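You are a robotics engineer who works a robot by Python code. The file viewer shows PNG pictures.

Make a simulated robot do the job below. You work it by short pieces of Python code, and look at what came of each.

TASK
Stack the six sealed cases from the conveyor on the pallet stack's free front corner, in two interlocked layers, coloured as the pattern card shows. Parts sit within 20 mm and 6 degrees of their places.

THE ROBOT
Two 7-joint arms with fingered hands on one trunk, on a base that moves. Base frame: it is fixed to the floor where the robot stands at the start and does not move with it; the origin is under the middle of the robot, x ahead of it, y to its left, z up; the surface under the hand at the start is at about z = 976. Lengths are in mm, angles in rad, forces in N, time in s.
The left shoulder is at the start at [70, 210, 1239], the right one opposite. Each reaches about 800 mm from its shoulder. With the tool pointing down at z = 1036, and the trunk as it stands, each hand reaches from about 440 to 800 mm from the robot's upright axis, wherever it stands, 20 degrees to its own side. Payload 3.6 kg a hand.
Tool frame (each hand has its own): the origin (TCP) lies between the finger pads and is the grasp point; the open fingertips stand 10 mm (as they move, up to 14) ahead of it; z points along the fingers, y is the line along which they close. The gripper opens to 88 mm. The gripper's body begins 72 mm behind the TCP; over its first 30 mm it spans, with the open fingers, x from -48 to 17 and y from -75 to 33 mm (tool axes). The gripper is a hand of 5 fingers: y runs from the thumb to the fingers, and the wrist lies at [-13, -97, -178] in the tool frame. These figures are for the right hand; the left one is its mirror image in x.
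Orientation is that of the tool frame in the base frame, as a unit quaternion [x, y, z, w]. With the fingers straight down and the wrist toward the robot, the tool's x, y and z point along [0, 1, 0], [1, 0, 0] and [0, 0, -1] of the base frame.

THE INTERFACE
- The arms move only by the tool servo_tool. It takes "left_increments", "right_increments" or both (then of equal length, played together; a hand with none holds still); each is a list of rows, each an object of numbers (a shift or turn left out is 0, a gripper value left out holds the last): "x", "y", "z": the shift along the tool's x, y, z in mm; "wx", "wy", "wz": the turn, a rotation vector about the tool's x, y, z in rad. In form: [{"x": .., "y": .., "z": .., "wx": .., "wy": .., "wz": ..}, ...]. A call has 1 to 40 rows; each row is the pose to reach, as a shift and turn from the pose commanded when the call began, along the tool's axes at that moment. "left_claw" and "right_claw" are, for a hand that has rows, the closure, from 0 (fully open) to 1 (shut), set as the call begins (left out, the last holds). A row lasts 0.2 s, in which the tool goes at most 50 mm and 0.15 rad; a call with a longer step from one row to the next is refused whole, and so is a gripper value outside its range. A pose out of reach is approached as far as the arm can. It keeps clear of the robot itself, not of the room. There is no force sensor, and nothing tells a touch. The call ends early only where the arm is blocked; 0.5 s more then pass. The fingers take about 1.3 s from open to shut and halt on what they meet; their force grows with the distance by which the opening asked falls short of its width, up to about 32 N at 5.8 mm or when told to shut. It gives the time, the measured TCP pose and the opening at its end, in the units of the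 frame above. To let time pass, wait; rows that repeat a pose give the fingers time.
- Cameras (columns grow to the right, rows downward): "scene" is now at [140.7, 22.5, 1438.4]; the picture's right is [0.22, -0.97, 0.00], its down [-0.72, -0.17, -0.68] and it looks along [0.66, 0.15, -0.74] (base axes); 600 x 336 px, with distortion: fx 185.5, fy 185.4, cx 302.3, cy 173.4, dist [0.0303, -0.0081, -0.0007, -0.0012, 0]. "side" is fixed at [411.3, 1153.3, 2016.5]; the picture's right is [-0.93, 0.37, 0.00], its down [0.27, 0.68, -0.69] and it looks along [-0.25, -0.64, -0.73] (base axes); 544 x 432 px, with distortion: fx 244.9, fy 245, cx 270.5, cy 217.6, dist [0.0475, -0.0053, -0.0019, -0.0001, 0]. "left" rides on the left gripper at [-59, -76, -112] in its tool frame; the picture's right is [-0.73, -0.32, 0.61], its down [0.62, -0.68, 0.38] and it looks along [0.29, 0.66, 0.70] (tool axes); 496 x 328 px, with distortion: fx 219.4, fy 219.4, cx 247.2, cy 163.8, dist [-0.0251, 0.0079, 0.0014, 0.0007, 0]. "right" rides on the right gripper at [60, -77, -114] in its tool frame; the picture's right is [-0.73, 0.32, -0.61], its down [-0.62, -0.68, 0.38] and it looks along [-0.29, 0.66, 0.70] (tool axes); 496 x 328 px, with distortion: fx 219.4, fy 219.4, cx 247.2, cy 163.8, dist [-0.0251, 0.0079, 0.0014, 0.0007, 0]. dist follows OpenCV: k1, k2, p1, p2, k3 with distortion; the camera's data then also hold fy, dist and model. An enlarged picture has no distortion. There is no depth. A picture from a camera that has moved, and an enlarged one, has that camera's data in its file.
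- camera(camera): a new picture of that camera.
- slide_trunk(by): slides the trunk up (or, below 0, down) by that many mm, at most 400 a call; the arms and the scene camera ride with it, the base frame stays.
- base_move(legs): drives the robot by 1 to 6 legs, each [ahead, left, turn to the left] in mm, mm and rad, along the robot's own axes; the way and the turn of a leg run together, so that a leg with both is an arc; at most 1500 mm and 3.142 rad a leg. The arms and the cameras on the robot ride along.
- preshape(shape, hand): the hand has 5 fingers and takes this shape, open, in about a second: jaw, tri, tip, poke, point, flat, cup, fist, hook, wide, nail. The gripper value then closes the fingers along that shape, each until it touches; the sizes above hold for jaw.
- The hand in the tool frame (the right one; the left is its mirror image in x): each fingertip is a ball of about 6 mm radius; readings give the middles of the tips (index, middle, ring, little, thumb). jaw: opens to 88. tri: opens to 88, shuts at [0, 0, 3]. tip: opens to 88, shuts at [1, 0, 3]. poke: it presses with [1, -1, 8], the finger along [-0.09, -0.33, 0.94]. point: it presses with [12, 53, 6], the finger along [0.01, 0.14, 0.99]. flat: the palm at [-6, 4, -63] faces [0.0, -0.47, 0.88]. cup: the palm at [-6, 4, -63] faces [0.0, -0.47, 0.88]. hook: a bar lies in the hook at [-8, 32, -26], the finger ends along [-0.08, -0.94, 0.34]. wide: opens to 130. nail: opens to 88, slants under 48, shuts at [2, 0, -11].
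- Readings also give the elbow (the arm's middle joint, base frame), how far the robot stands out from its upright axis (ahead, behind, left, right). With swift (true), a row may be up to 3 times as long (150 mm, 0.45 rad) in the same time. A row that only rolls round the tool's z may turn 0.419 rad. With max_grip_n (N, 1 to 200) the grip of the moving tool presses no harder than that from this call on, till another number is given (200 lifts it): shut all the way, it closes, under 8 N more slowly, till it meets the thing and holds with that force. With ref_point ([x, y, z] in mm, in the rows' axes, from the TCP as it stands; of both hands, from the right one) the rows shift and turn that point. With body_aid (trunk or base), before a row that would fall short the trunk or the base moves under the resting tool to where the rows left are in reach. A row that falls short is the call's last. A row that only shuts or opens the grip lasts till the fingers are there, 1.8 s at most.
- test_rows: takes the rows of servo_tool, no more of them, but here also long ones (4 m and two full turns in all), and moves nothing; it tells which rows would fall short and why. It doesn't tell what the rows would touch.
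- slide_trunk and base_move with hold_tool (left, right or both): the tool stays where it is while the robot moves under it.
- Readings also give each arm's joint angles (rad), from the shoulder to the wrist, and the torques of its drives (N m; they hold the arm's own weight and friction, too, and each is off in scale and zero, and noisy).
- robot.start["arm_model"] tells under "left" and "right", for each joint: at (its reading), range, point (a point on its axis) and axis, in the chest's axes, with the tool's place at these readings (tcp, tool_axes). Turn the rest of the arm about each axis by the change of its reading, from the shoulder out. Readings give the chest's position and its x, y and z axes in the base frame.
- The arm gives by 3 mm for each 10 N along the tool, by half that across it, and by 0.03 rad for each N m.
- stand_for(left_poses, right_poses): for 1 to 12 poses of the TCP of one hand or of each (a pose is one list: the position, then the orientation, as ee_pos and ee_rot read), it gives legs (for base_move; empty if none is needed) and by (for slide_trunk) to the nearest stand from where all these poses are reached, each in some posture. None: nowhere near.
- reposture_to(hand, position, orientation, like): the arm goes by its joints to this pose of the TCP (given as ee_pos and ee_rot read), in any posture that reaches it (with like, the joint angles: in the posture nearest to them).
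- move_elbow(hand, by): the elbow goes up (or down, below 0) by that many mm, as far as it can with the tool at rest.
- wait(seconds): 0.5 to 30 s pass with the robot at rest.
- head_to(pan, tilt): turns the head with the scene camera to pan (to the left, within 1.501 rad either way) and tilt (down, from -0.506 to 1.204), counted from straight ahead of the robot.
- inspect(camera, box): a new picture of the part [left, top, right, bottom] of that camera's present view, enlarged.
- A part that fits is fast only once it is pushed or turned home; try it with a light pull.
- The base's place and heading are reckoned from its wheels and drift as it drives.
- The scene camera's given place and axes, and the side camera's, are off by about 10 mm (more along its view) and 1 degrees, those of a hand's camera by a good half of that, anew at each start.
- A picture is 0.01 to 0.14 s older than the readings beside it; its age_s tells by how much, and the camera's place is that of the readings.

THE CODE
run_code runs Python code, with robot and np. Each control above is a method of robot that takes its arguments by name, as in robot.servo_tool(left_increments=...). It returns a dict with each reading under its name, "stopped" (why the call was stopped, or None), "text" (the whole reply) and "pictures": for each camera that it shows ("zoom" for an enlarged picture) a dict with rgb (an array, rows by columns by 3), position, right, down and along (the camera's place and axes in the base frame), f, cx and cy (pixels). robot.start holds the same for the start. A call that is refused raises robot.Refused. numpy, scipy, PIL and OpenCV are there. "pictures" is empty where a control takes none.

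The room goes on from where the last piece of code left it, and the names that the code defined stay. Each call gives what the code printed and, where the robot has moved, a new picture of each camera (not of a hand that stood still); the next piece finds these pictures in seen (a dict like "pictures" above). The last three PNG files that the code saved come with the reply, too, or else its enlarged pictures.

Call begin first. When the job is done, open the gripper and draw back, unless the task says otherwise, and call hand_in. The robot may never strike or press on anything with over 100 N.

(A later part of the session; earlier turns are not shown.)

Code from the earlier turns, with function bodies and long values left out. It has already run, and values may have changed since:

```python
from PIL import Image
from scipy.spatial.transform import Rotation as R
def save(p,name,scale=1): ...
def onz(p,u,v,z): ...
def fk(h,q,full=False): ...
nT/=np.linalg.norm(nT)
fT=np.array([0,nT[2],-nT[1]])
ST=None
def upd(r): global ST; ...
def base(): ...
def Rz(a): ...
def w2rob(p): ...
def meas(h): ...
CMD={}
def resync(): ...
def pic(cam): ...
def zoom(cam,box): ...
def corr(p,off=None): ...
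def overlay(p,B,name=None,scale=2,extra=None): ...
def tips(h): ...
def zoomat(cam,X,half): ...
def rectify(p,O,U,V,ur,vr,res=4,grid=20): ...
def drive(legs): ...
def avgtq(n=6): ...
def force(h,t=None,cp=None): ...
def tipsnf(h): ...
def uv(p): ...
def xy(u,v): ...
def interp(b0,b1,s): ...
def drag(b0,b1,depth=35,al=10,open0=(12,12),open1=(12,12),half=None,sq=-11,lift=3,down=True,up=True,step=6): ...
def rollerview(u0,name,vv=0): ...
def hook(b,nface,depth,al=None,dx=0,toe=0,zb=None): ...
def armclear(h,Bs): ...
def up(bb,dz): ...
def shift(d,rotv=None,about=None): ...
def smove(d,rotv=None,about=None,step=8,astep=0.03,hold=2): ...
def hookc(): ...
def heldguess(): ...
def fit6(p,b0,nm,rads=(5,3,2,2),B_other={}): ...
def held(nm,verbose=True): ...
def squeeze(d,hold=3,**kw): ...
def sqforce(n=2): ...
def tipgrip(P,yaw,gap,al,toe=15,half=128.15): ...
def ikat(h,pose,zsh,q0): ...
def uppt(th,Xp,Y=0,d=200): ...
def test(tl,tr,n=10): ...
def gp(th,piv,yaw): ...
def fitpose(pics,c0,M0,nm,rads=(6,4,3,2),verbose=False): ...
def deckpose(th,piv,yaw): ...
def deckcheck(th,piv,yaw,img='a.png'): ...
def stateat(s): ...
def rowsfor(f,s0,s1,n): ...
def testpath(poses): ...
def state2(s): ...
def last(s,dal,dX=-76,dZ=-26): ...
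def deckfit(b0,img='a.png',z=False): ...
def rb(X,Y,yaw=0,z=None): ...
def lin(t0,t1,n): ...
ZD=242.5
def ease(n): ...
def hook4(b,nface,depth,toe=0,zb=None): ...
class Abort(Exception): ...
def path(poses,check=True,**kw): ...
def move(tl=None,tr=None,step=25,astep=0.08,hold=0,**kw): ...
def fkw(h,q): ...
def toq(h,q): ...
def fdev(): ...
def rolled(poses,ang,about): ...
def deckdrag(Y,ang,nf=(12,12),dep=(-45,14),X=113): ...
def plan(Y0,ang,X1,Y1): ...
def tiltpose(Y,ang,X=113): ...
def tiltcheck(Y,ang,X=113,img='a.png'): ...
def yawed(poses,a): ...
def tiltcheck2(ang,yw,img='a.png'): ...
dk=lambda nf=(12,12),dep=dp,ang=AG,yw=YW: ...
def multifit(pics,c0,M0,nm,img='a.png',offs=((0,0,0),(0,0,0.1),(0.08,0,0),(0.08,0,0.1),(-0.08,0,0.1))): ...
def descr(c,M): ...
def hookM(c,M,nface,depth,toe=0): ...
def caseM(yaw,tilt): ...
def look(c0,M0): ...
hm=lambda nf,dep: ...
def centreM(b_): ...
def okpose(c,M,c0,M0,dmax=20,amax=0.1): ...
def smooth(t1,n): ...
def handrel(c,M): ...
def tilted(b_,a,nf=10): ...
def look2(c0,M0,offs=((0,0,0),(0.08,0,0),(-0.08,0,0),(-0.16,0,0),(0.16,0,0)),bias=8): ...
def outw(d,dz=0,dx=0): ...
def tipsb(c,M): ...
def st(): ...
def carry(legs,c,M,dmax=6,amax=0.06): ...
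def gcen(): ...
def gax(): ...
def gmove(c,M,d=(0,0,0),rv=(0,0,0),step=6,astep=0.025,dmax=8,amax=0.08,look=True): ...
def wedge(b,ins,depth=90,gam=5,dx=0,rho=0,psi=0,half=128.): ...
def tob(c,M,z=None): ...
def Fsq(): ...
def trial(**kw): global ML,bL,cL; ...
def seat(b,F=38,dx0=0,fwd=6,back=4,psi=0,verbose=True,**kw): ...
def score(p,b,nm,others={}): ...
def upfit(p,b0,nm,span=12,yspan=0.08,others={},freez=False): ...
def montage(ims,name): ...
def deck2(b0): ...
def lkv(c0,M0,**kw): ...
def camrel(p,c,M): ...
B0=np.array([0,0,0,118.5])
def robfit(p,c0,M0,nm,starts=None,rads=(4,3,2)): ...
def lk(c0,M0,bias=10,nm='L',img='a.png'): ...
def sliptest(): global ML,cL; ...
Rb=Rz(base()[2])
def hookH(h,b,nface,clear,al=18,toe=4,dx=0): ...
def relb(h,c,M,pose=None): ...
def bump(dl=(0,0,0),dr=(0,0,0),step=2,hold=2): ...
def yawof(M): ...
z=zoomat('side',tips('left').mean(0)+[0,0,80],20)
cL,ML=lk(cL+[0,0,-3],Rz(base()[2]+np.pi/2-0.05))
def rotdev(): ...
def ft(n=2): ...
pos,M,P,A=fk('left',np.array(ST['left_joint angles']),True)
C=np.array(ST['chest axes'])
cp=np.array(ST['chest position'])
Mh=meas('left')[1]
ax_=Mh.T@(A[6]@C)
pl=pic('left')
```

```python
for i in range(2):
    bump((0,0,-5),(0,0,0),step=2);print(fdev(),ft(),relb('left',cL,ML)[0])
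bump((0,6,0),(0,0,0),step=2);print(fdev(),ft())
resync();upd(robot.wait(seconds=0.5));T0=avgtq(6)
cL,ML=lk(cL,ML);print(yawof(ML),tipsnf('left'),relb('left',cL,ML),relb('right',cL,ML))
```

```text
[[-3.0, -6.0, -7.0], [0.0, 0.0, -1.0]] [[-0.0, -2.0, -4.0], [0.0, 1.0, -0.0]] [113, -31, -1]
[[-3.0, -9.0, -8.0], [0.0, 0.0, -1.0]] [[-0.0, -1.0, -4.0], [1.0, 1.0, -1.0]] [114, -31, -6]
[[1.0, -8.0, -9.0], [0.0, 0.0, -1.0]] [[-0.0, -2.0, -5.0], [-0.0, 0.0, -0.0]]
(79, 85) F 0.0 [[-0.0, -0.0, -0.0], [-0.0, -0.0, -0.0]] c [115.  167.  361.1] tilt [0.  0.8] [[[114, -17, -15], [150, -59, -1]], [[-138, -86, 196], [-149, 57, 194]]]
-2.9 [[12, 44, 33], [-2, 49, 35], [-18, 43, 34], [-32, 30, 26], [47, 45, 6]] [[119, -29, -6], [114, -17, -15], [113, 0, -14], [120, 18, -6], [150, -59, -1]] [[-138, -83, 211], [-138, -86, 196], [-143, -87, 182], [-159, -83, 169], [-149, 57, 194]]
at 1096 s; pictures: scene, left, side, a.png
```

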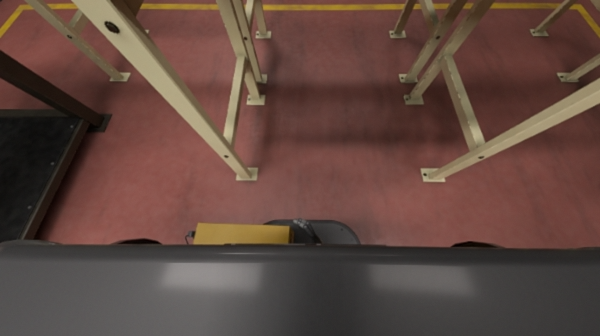

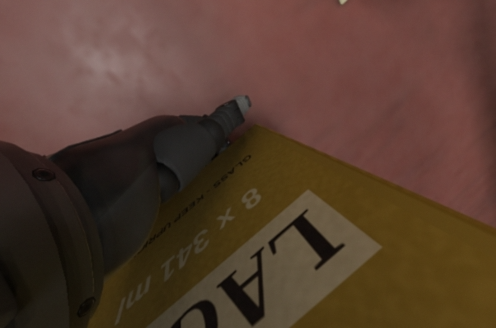

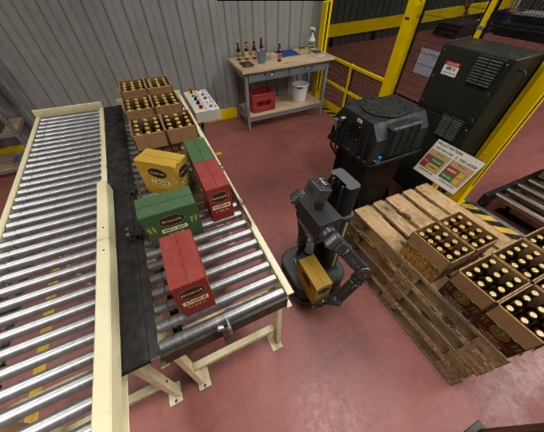

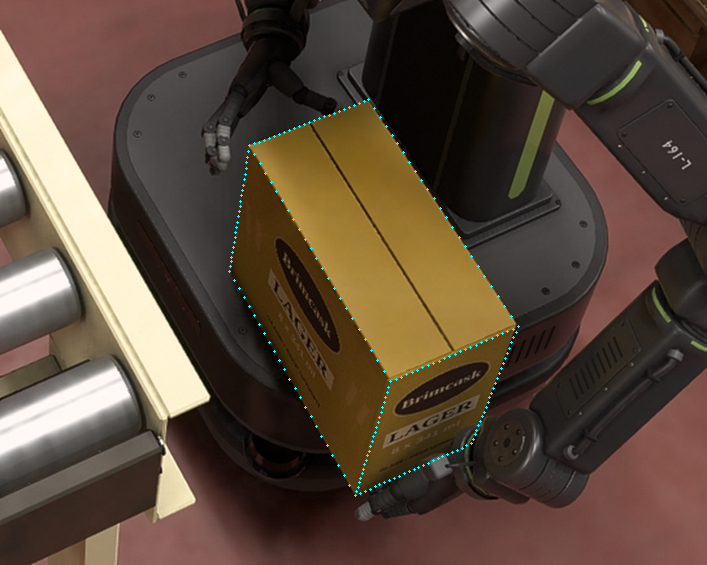

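```python
def rep2(tag=''):
    print(tag,'dev',fdev(),'tq',ft(1),'rot',rotdev()[0],'f',[t[1] for t in tipsnf('left')][:4])
bL=tob(cL,ML,ZD+237)
kw=dict(depth=55,gam=5,rho=2)
move(None,wedge(bL,-22,dx=12,psi=-8,**kw)[1],step=8,hold=1)
move(None,wedge(bL,-2,dx=12,psi=-8,**kw)[1],step=4,hold=1);rep2('in')
move(None,wedge(bL,-2,dx=0,psi=-8,**kw)[1],step=2,hold=1);rep2('on')
move(None,wedge(bL,3,dx=0,psi=0,**kw)[1],step=2,astep=0.025,hold=1);rep2('thumb')
bump((0,-12,3),(0,0,0),step=3);rep2('palm');print(relb('left',cL,ML))
bump((0,0,12),(0,0,0),step=2,hold=12);rep2('hook')
cL,ML=lk(cL,ML);print(yawof(ML),relb('left',cL,ML),relb('right',cL,ML))
```

```text
in dev [[-0.0, 0.0, -0.0], [5.0, 1.0, 2.0]] tq [[1.0, -0.0, 0.0], [1.0, 1.0, -2.0]] rot [0.0, 0.0, 0.0] f [44, 49, 43, 30]
on dev [[-0.0, 0.0, 0.0], [-4.0, 4.0, -1.0]] tq [[1.0, 0.0, -2.0], [-5.0, -1.0, 1.0]] rot [0.0, 0.0, 0.0] f [44, 49, 43, 30]
thumb dev [[-0.0, -0.0, 0.0], [-1.0, 3.0, 3.0]] tq [[-1.0, -0.0, 0.0], [-6.0, 5.0, -3.0]] rot [0.0, 0.0, 0.0] f [44, 49, 43, 30]
palm dev [[-1.0, -2.0, 2.0], [-0.0, 4.0, 2.0]] tq [[-0.0, -3.0, 1.0], [-6.0, 6.0, -5.0]] rot [-0.002, 0.001, 0.001] f [44, 49, 43, 30]
[[108, -30, -4], [103, -18, -13], [102, -1, -12], [109, 17, -4], [137, -61, 1]]
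hook dev [[-3.0, -6.0, 10.0], [-1.0, 3.0, 2.0]] tq [[-2.0, -7.0, 24.0], [-4.0, 7.0, -1.0]] rot [-0.015, -0.012, 0.009] f [44, 49, 43, 30]
(76, 82) F 6.3 [[-4.0, -6.0, 11.0], [-0.0, 3.0, 2.0]] c [114.8 166.3 360.4] tilt [-0.   0.9] [[[105, -19, -4], [140, -62, 11]], [[-126, -72, 170], [-127, 71, 174]]]
-2.9 [[110, -31, 5], [105, -19, -4], [104, -3, -2], [111, 16, 5], [140, -62, 11]] [[-126, -70, 184], [-126, -72, 170], [-131, -73, 156], [-148, -67, 143], [-127, 71, 174]]
at 1112 s; pictures: scene, right, left, side, a.png
```

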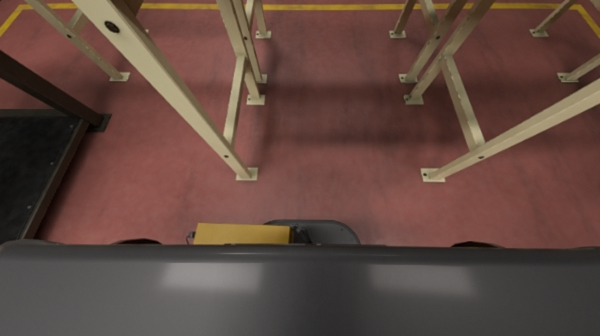

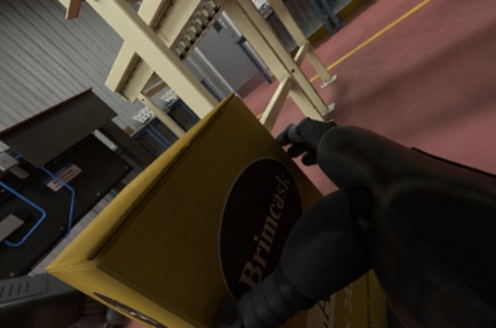

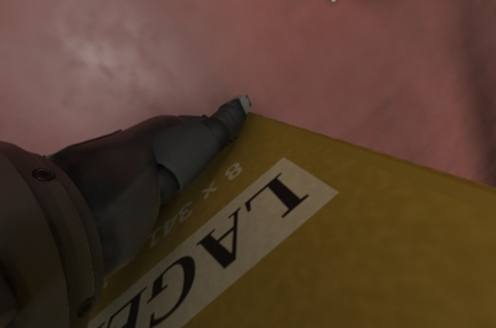

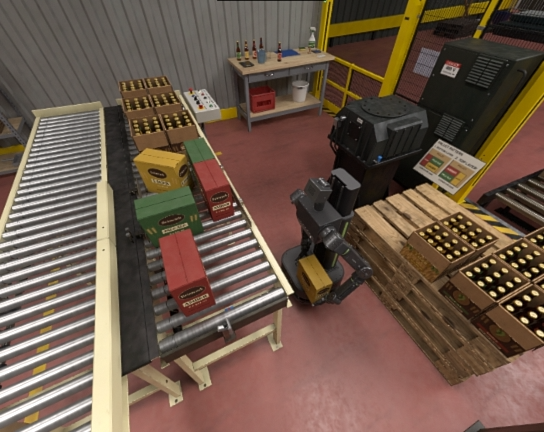

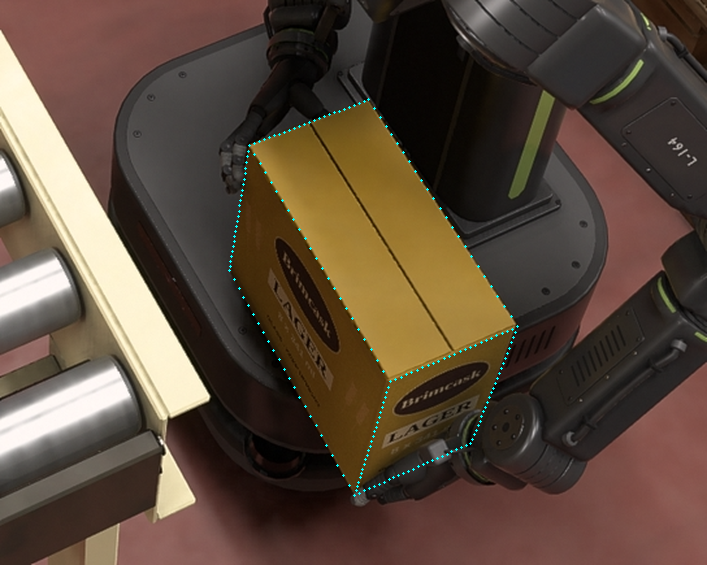

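```python
bump((0,-3,2),(0,4,0),step=2,hold=12);rep2('sq1')
bump((0,-2,3),(0,2,2),step=2,hold=12);rep2('sq2')
bump((0,0,10),(0,0,10),step=2,hold=12);rep2('lift')
cL,ML=lk(cL+[0,0,8],ML);print(yawof(ML),relb('left',cL,ML),relb('right',cL,ML))
```

```text
sq1 dev [[-10.0, -8.0, 15.0], [-2.0, 9.0, 1.0]] tq [[-5.0, -13.0, 36.0], [-2.0, 15.0, -1.0]] rot [-0.015, -0.017, 0.005] f [46, 49, 43, 30]
sq2 dev [[-8.0, -13.0, 15.0], [2.0, 19.0, 7.0]] tq [[-6.0, -17.0, 35.0], [2.0, 20.0, 3.0]] rot [-0.014, -0.018, 0.0] f [45, 49, 43, 28]
lift dev [[-8.0, -16.0, 18.0], [5.0, 18.0, 10.0]] tq [[-5.0, -20.0, 39.0], [3.0, 22.0, 5.0]] rot [-0.016, -0.016, -0.008] f [45, 49, 43, 26]
(80, 86) F 16.3 [[-8.0, -16.0, 18.0], [5.0, 18.0, 10.0]] c [114.6 164.5 373.3] tilt [ 0.5 -1. ] [[[102, -19, -8], [138, -60, 8]], [[-120, -74, 171], [-128, 68, 174]]]
-4.9 [[108, -32, 1], [102, -19, -8], [101, -2, -6], [103, 27, 2], [138, -60, 8]] [[-120, -74, 186], [-120, -74, 171], [-125, -75, 157], [-142, -70, 144], [-128, 68, 174]]
at 1124 s; pictures: scene, right, left, side, a.png
```

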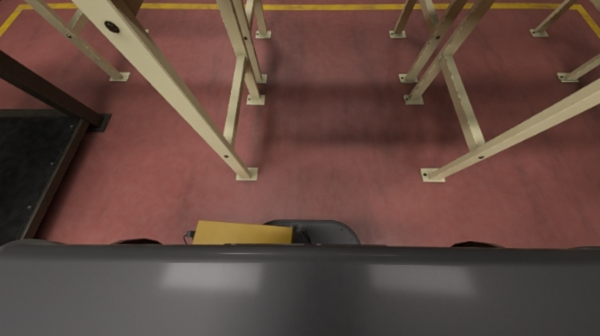

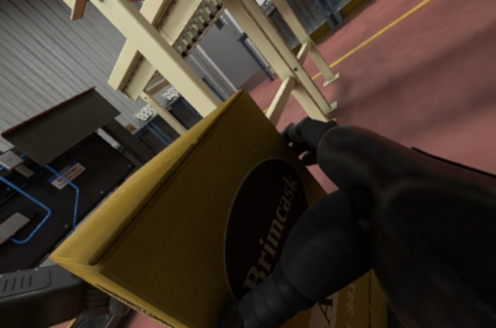

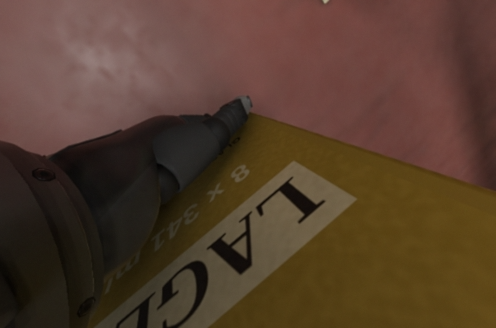

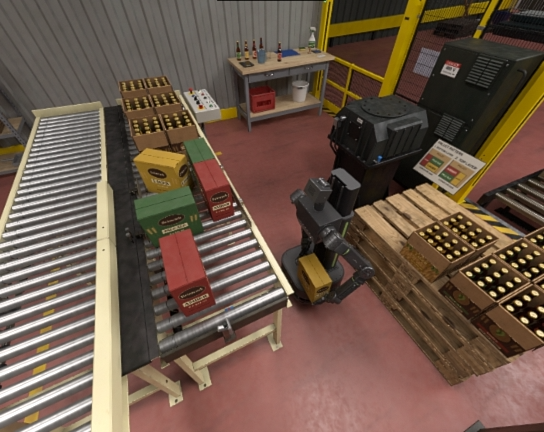

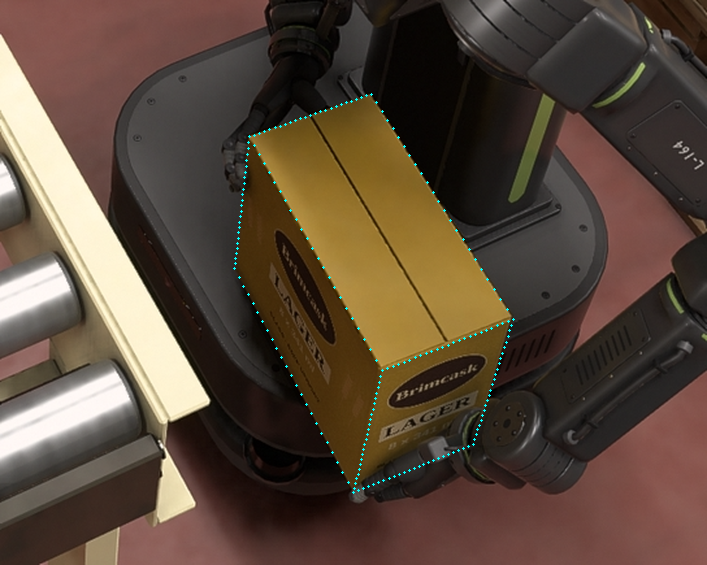

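```python
bump((0,0,0),(0,2.5,8),step=1.5,hold=4);rep2('level')
cL,ML=lk(cL+[0,0,3],ML);print(yawof(ML))
cL,ML=carry([[-40,0,0]],cL,ML,dmax=10);rep2()
cL,ML=carry([[0,-60,0]],cL,ML,dmax=10);rep2()
cL,ML=carry([[0,0,-0.15]],cL,ML,dmax=10);rep2()
print(yawof(ML),relb('left',cL,ML),relb('right',cL,ML))
```

```text
level dev [[-6.0, -12.0, 17.0], [7.0, 14.0, 11.0]] tq [[-6.0, -18.0, 39.0], [3.0, 20.0, 8.0]] rot [-0.019, -0.017, -0.006] f [45, 49, 43, 25]
(80, 86) F 12.6 [[-6.0, -12.0, 17.0], [7.0, 14.0, 11.0]] c [114.9 167.7 378.5] tilt [1.2 0.7] [[[101, -19, -10], [138, -60, 5]], [[-121, -73, 170], [-129, 70, 173]]]
-5.2
base [-354.3  225.9] 5.04
(76, 85) F 12.7 [[-6.0, -12.0, 17.0], [7.0, 14.0, 11.0]] c [116.7 170.1 377.7] tilt [1.1 0.7] [[[101, -20, -8], [137, -59, 7]], [[-122, -74, 172], [-130, 69, 175]]]
 dev [[-6.0, -12.0, 17.0], [7.0, 14.0, 11.0]] tq [[-6.0, -17.0, 38.0], [3.0, 18.0, 10.0]] rot [-0.019, -0.018, -0.008] f [45, 49, 43, 26]
base [-345.6  168.7] 4.81
(77, 87) F 12.5 [[-7.0, -12.0, 17.0], [7.0, 14.0, 12.0]] c [110.1 166.7 374.6] tilt [1.2 0.8] [[[104, -20, -5], [140, -61, 11]], [[-119, -76, 176], [-128, 67, 178]]]
 dev [[-7.0, -12.0, 17.0], [7.0, 14.0, 12.0]] tq [[-6.0, -17.0, 36.0], [3.0, 18.0, 10.0]] rot [-0.019, -0.02, -0.006] f [45, 49, 43, 26]
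base [-345.8  167. ] -3.32
(77, 87) F 12.3 [[-7.0, -12.0, 17.0], [7.0, 14.0, 11.0]] c [111.  167.3 375.8] tilt [1.3 0.6] [[[103, -21, -6], [140, -61, 10]], [[-119, -77, 175], [-129, 65, 177]]]
 dev [[-7.0, -12.0, 17.0], [7.0, 14.0, 11.0]] tq [[-6.0, -17.0, 38.0], [3.0, 19.0, 7.0]] rot [-0.02, -0.016, -0.012] f [45, 49, 43, 25]
-5.7 [[108, -33, 2], [103, -21, -6], [101, -4, -5], [105, 26, 4], [138, -61, 10]] [[-118, -76, 189], [-118, -77, 175], [-122, -78, 161], [-139, -73, 148], [-129, 65, 177]]
at 1137 s; pictures: scene, right, left, side, a.png
```

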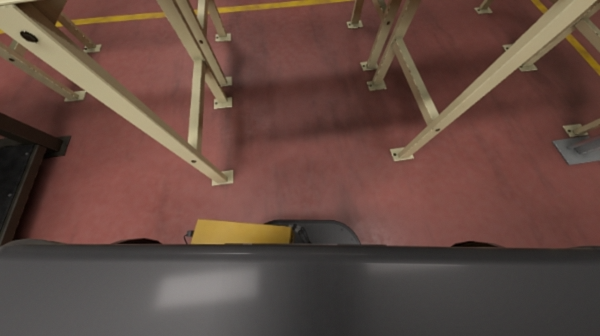

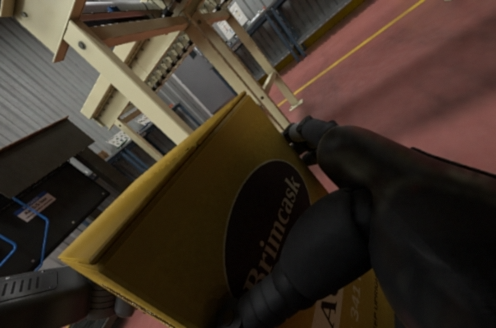

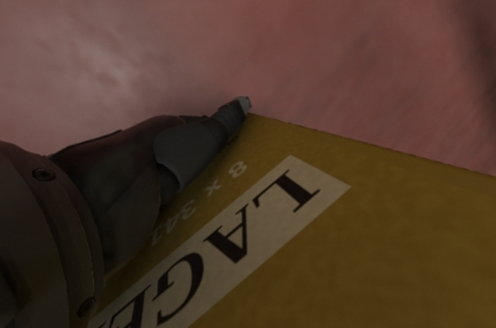

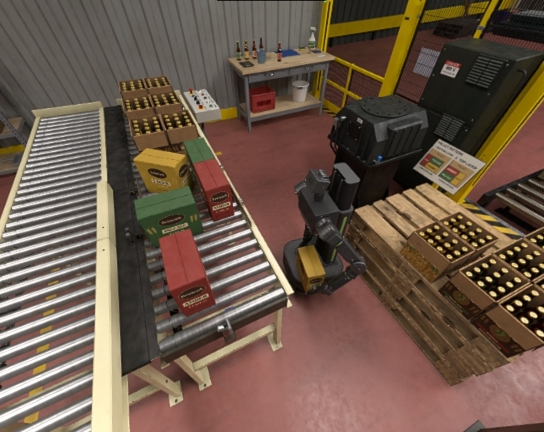

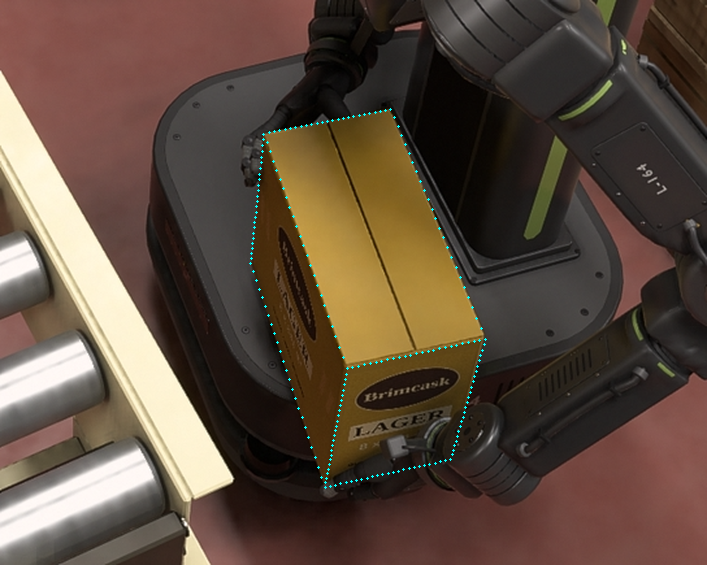

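```python
def carry2(legs,tol=6):
    f0=np.array(fdev());drive(legs);f1=np.array(fdev());print(ST['stopped'],f1.tolist(),[t[1] for t in tipsnf('left')][:4])
    if ST['stopped'] or np.abs(f1-f0).max()>tol: raise Abort('grip changed or base stopped')
def follow(c,M,b0):
    b1=base();Rr=Rz(b1[2]-b0[2]);return np.r_[b1[:2],0]+Rr@(c-np.r_[b0[:2],0]),Rr@M
b0=base();pl0=pic('left')
carry2([[38,0,0]])
for i in range(3): carry2([[0,0,-1.0]])
cL,ML=follow(cL,ML,b0)
upd(robot.head_to(pan=0.,tilt=0.7))
pl1=pic('left');montage([Image.fromarray(pl0['rgb']),Image.fromarray(pl1['rgb'])],'z.png')
```

```text
base [-308.7  164.2] -3.61
None [[-7.0, -12.0, 16.0], [7.0, 14.0, 12.0]] [45, 49, 43, 25]
base [-312.5  168.9] -59.76
None [[-7.0, -12.0, 16.0], [7.0, 14.0, 12.0]] [45, 49, 43, 25]
base [-309.6  161.7] -116.6
None [[-7.0, -11.0, 17.0], [7.0, 14.0, 12.0]] [45, 49, 43, 26]
base [-307.5  162.8] -173.38
None [[-7.0, -11.0, 17.0], [7.0, 14.0, 12.0]] [45, 49, 43, 26]
at 1178 s; pictures: scene, right, left, side, z.png
```

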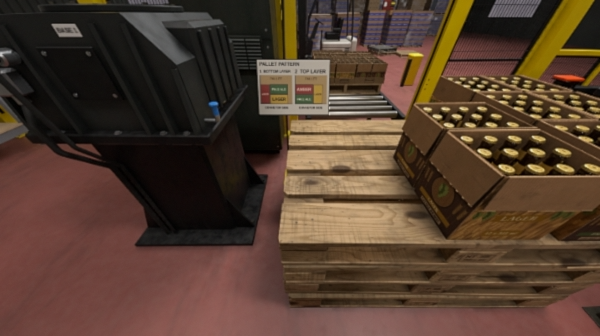

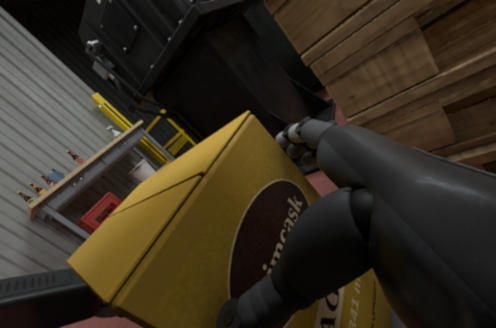

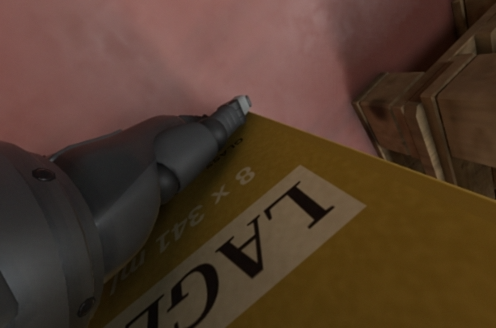

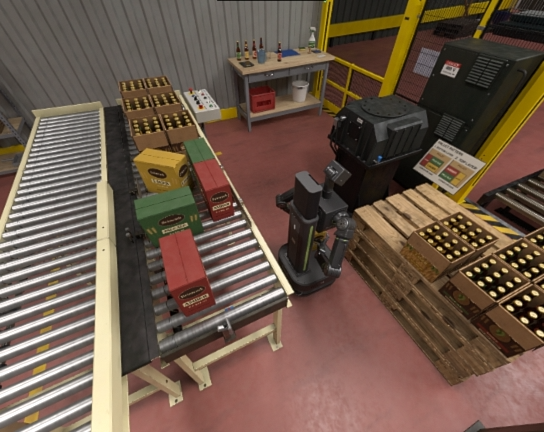

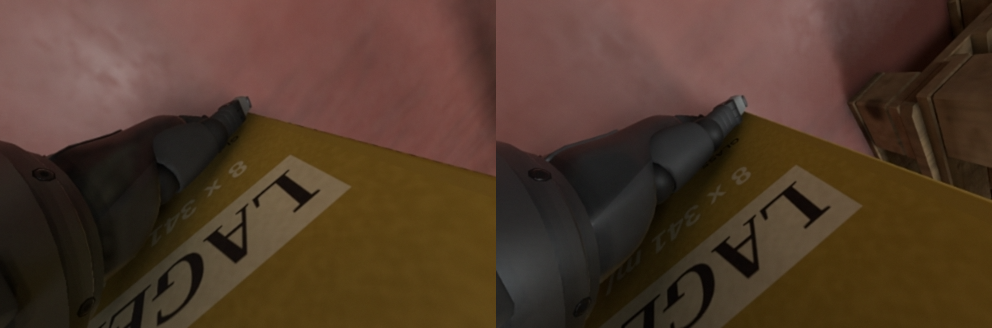

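```python
pr=pic('right');pl=pic('left')
def hfit(p,c0,M0,nm,rads=(12,8,5,3,2)):
    c,M,sc=robfit(p,c0,M0,nm,rads=rads);return c,M,sc
ims=[]
for p in (pr,pl):
    c,M,sc=hfit(p,cL,ML,'L');Mr=Rz(-base()[2])@M
    print(p['cam'],sc,w2rob(c).round(0),np.degrees(np.arcsin(Mr[:2,2])).round(1),yawof(M),relb('left',c,M),relb('right',c,M))
    ims.append(overlay(camrel(p,c,M),{'L':B0},None,1.5))
montage(ims,'a.png')
montage([overlay(camrel(p,cL,ML),{'L':B0},None,1.5) for p in (pr,pl)],'z.png');print(w2rob(cL));rep2()
```

```text
right (57, 62) [ 94. 160. 367.] [0.2 0.1] -4.2 [[116, -54, -4], [110, -41, -12], [109, -25, -11], [114, 4, -3], [146, -85, 1]] [[-114, -92, 196], [-115, -94, 182], [-119, -95, 168], [-136, -90, 156], [-124, 49, 185]]
left (5, 5) [114. 175. 355.] [-3.2  4.6] -3.3 [[106, -30, 13], [101, -17, 6], [100, -1, 8], [105, 27, 18], [135, -62, 19]] [[-138, -76, 193], [-139, -77, 179], [-142, -77, 165], [-157, -71, 151], [-145, 66, 191]]
[111.05 167.35 375.79]
 dev [[-8.0, -9.0, 31.0], [7.0, 13.0, 12.0]] tq [[-1.0, -3.0, 23.0], [-1.0, 1.0, 1.0]] rot [-0.036, -0.018, -0.01] f [45, 49, 43, 26]
at 1178 s; pictures: scene, side, a.png, z.png
```

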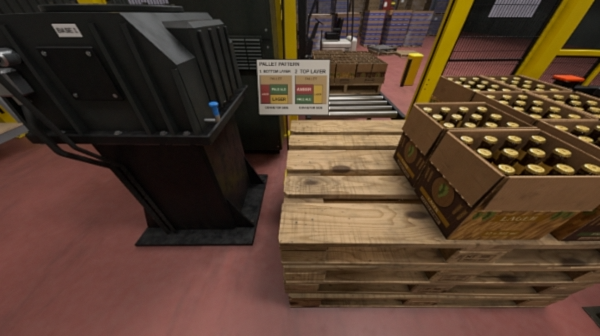

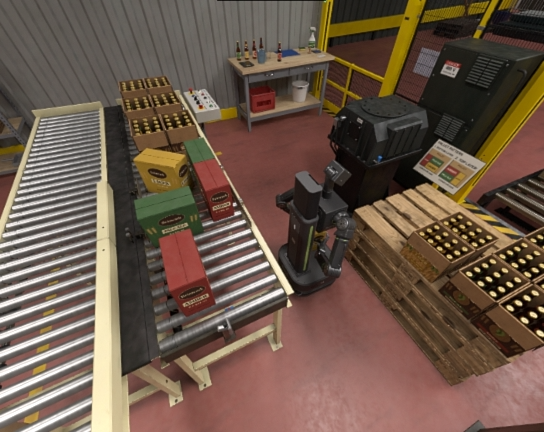

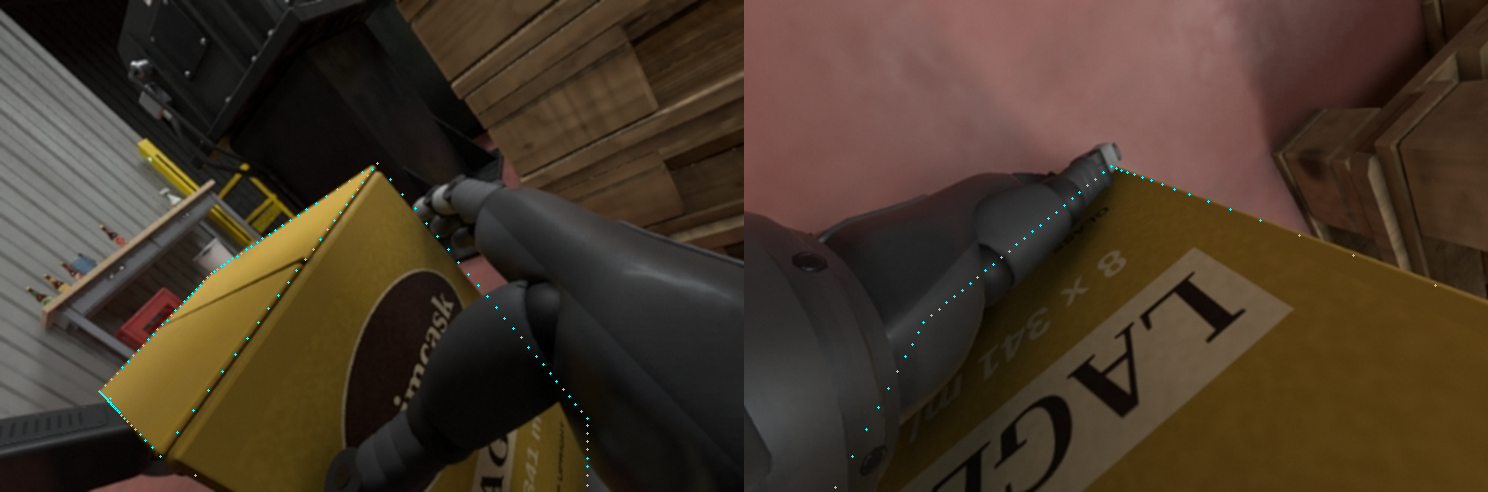

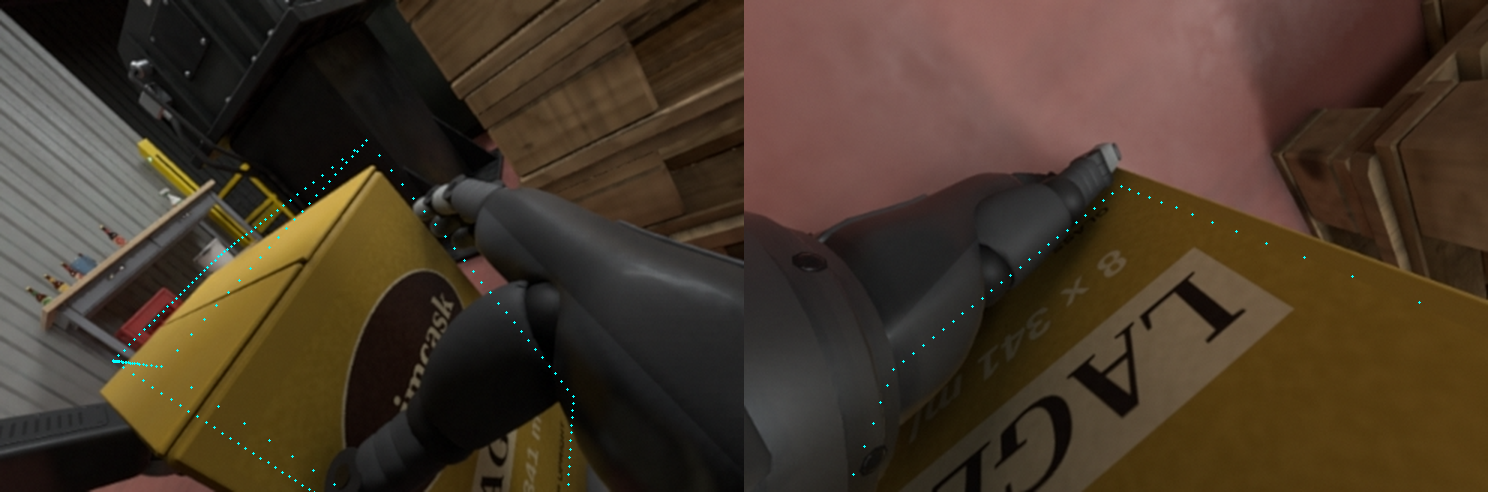

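```python
resync();bump((0,0,-10),(0,0,0),step=2);bump((0,3,-10),(0,-10,0),step=3);print(ft(1))
bump((0,6,-4),(0,0,0),step=3);print(ft(1));resync()
PA=[]
for pan,tilt in ((0.,0.7),(0.55,0.45),(-0.5,0.55)):
    upd(robot.head_to(pan=pan,tilt=tilt));PA.append(pic('scene'))
resync()
upd(robot.head_to(pan=0.,tilt=0.7));z1=zoom('scene',[240,100,540,268]);save(z1,'z.png',1.6)
save(PA[1],'a.png',2);save(PA[2],'z2.png',2);print(z1['rgb'].shape)
```

```text
[[-0.0, 1.0, -1.0], [-1.0, -0.0, -1.0]]
[[0.0, 1.0, -1.0], [-2.0, 2.0, -2.0]]
(332, 600, 3)
at 1189 s; pictures: scene, right, left, side, z.png, a.png, z2.png
```

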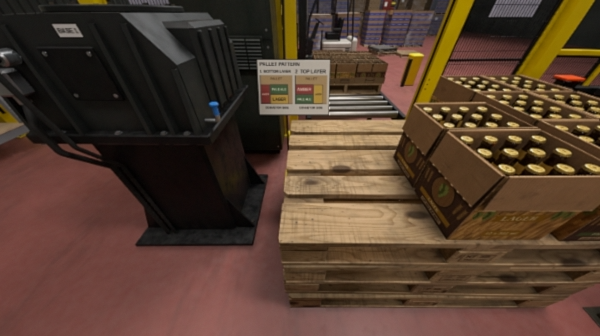

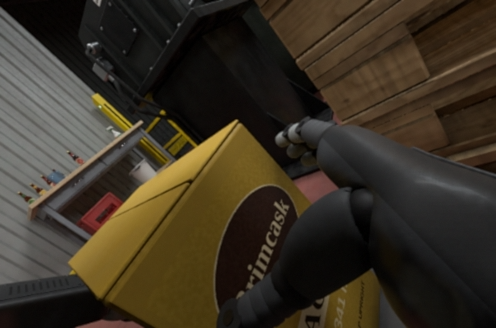

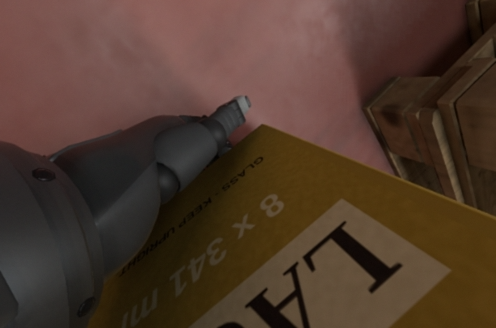

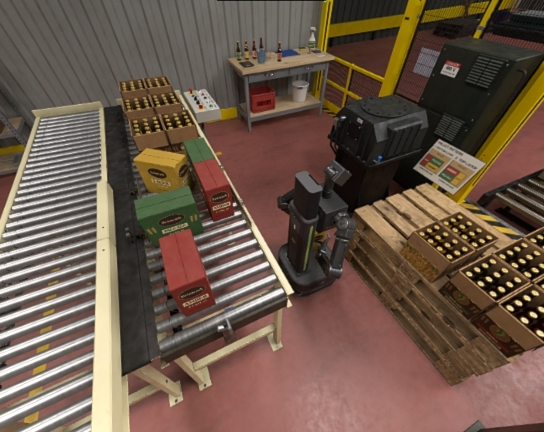

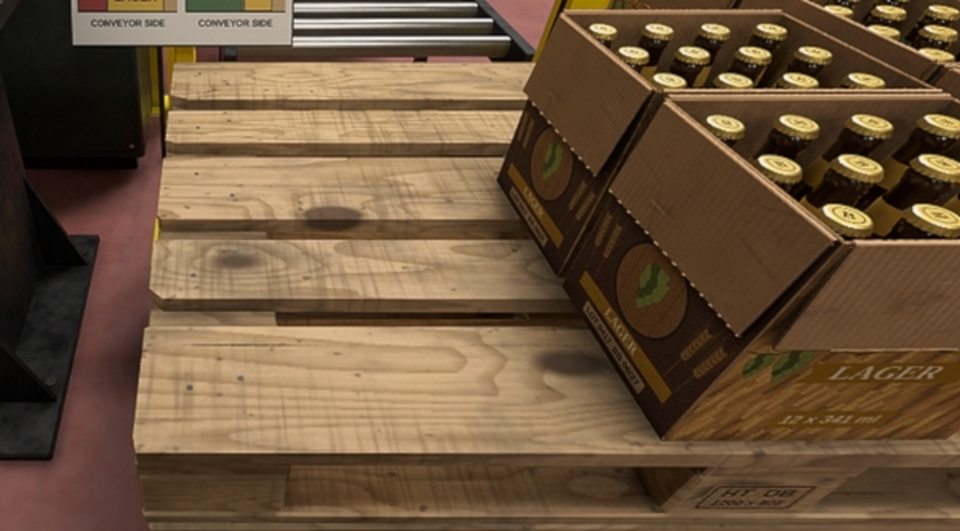

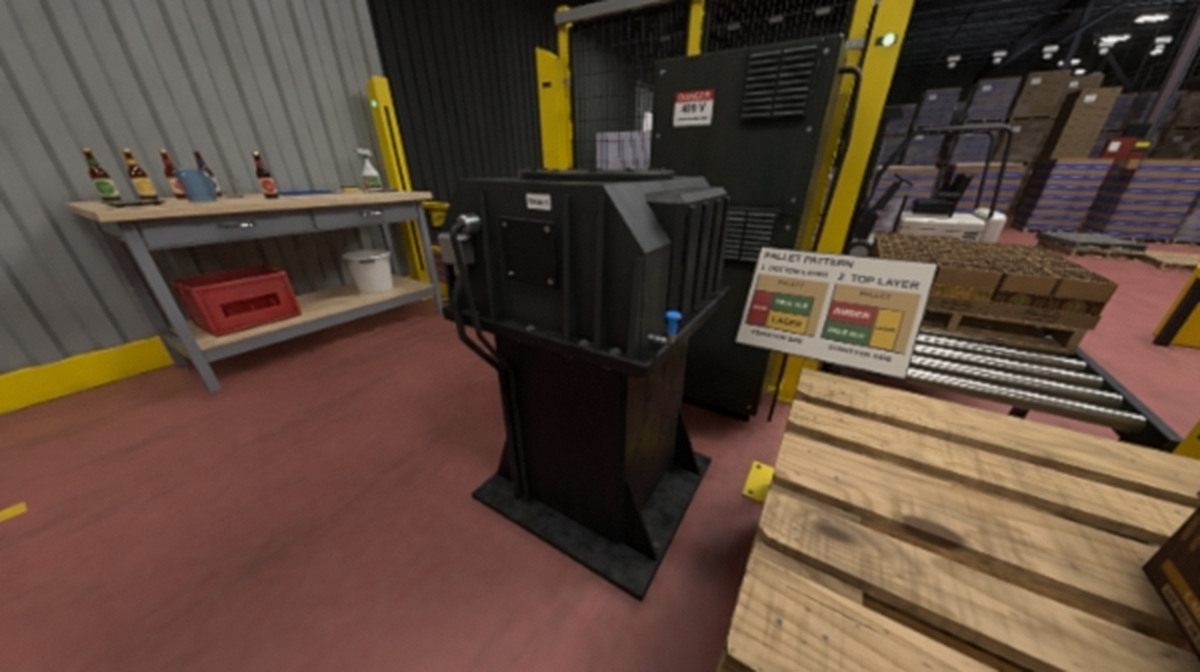

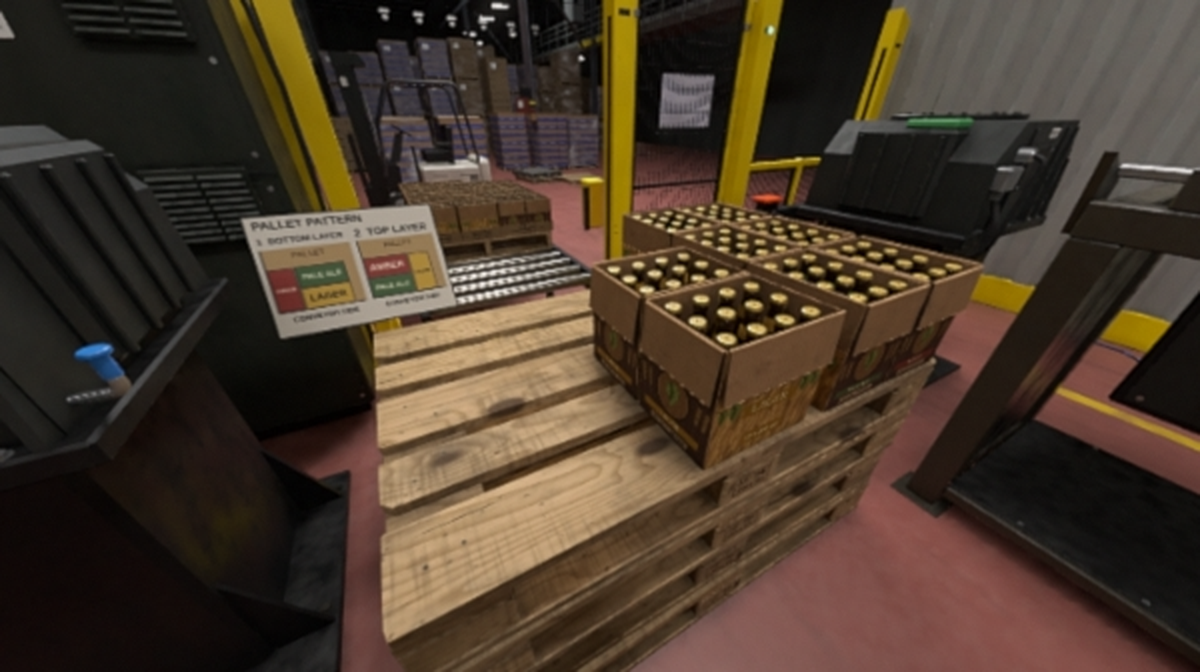

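```python
zc=zoom('scene',[245,55,345,118]);save(zc,'z.png',1.6)
pS=pic('scene')
im=rectify(z1,[0,0,576],[0,1,0],[1,0,0],(-20,620),(-1600,-700),res=1.5,grid=50);im.save('a.png')
P_=[onz(z1,u/1.6,v/1.6,576) for u,v in ((134,456),(144,328),(149,290),(175,63),(665,440),(560,278),(600,455),(500,183))]
print(np.array(P_).round(0)[:,:2].tolist())
```

```text
[[-719.0, 49.0], [-866.0, 29.0], [-922.0, 23.0], [-1533.0, -45.0], [-791.0, 526.0], [-999.0, 501.0], [-769.0, 462.0], [-1191.0, 481.0]]
at 1189 s; pictures: z.png, a.png
```

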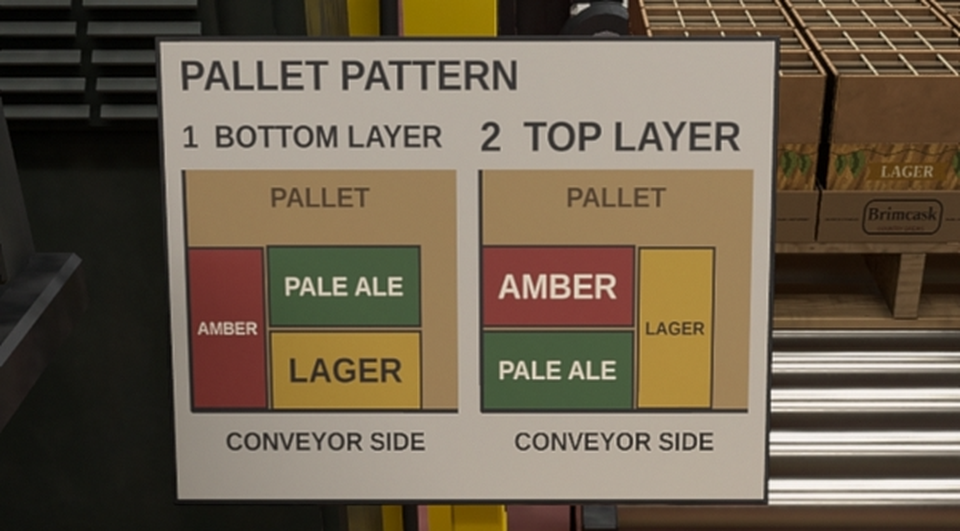

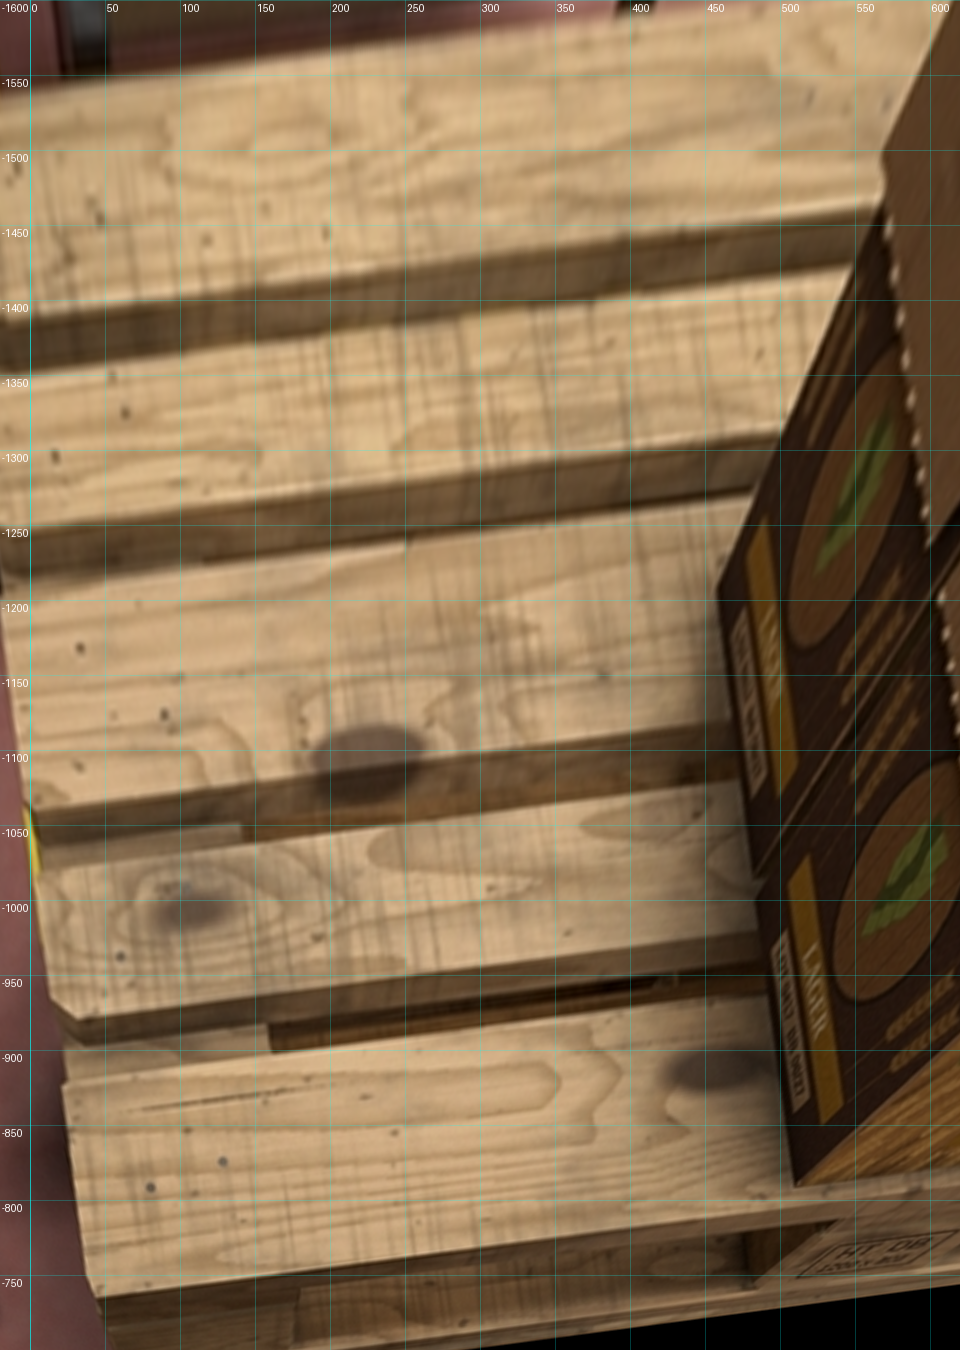

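```python
PAL=np.array([-733.5,40.,np.radians(97.6)]);ZP=576.
def pal(a,d,z=ZP,P=None):
    P=PAL if P is None else P;U=np.array([np.cos(P[2]),np.sin(P[2])]);V=np.array([-U[1],U[0]]);return np.r_[P[:2]+a*U+d*V,z]
def ad(X):
    U=np.array([np.cos(PAL[2]),np.sin(PAL[2])]);V=np.array([-U[1],U[0]]);X=np.array(X,float);return np.r_[(X[:2]-PAL[:2])@U,(X[:2]-PAL[:2])@V,X[2:]]
def palview(p,z=ZP,ar=(-60,560),dr=(-60,420),res=1.6):
    U=np.r_[np.cos(PAL[2]),np.sin(PAL[2]),0];V=np.r_[-U[1],U[0],0]
    return rectify(p,pal(0,0,z),U,-V,ar,(-dr[1],-dr[0]),res=res,grid=64)
palview(z1).save('a.png')
p1=corr(PA[1]);p0=corr(PA[0]);p2=corr(PA[2])
print('plate',[ad(onz(p1,u/2,v/2,15)).round(0).tolist() for u,v in ((641,594),(473,493),(710,458))])
ps_=pic('side');zs=zoom('side',[310,80,460,200]);save(zs,'z.png',1.8)
zs2=zoom('side',[340,160,490,280]);save(zs2,'z2.png',1.8)
```

```text
plate [[-238.0, 317.0, 15.0], [-917.0, 316.0, 15.0], [-234.0, 944.0, 15.0]]
at 1189 s; pictures: a.png, z.png, z2.png
```

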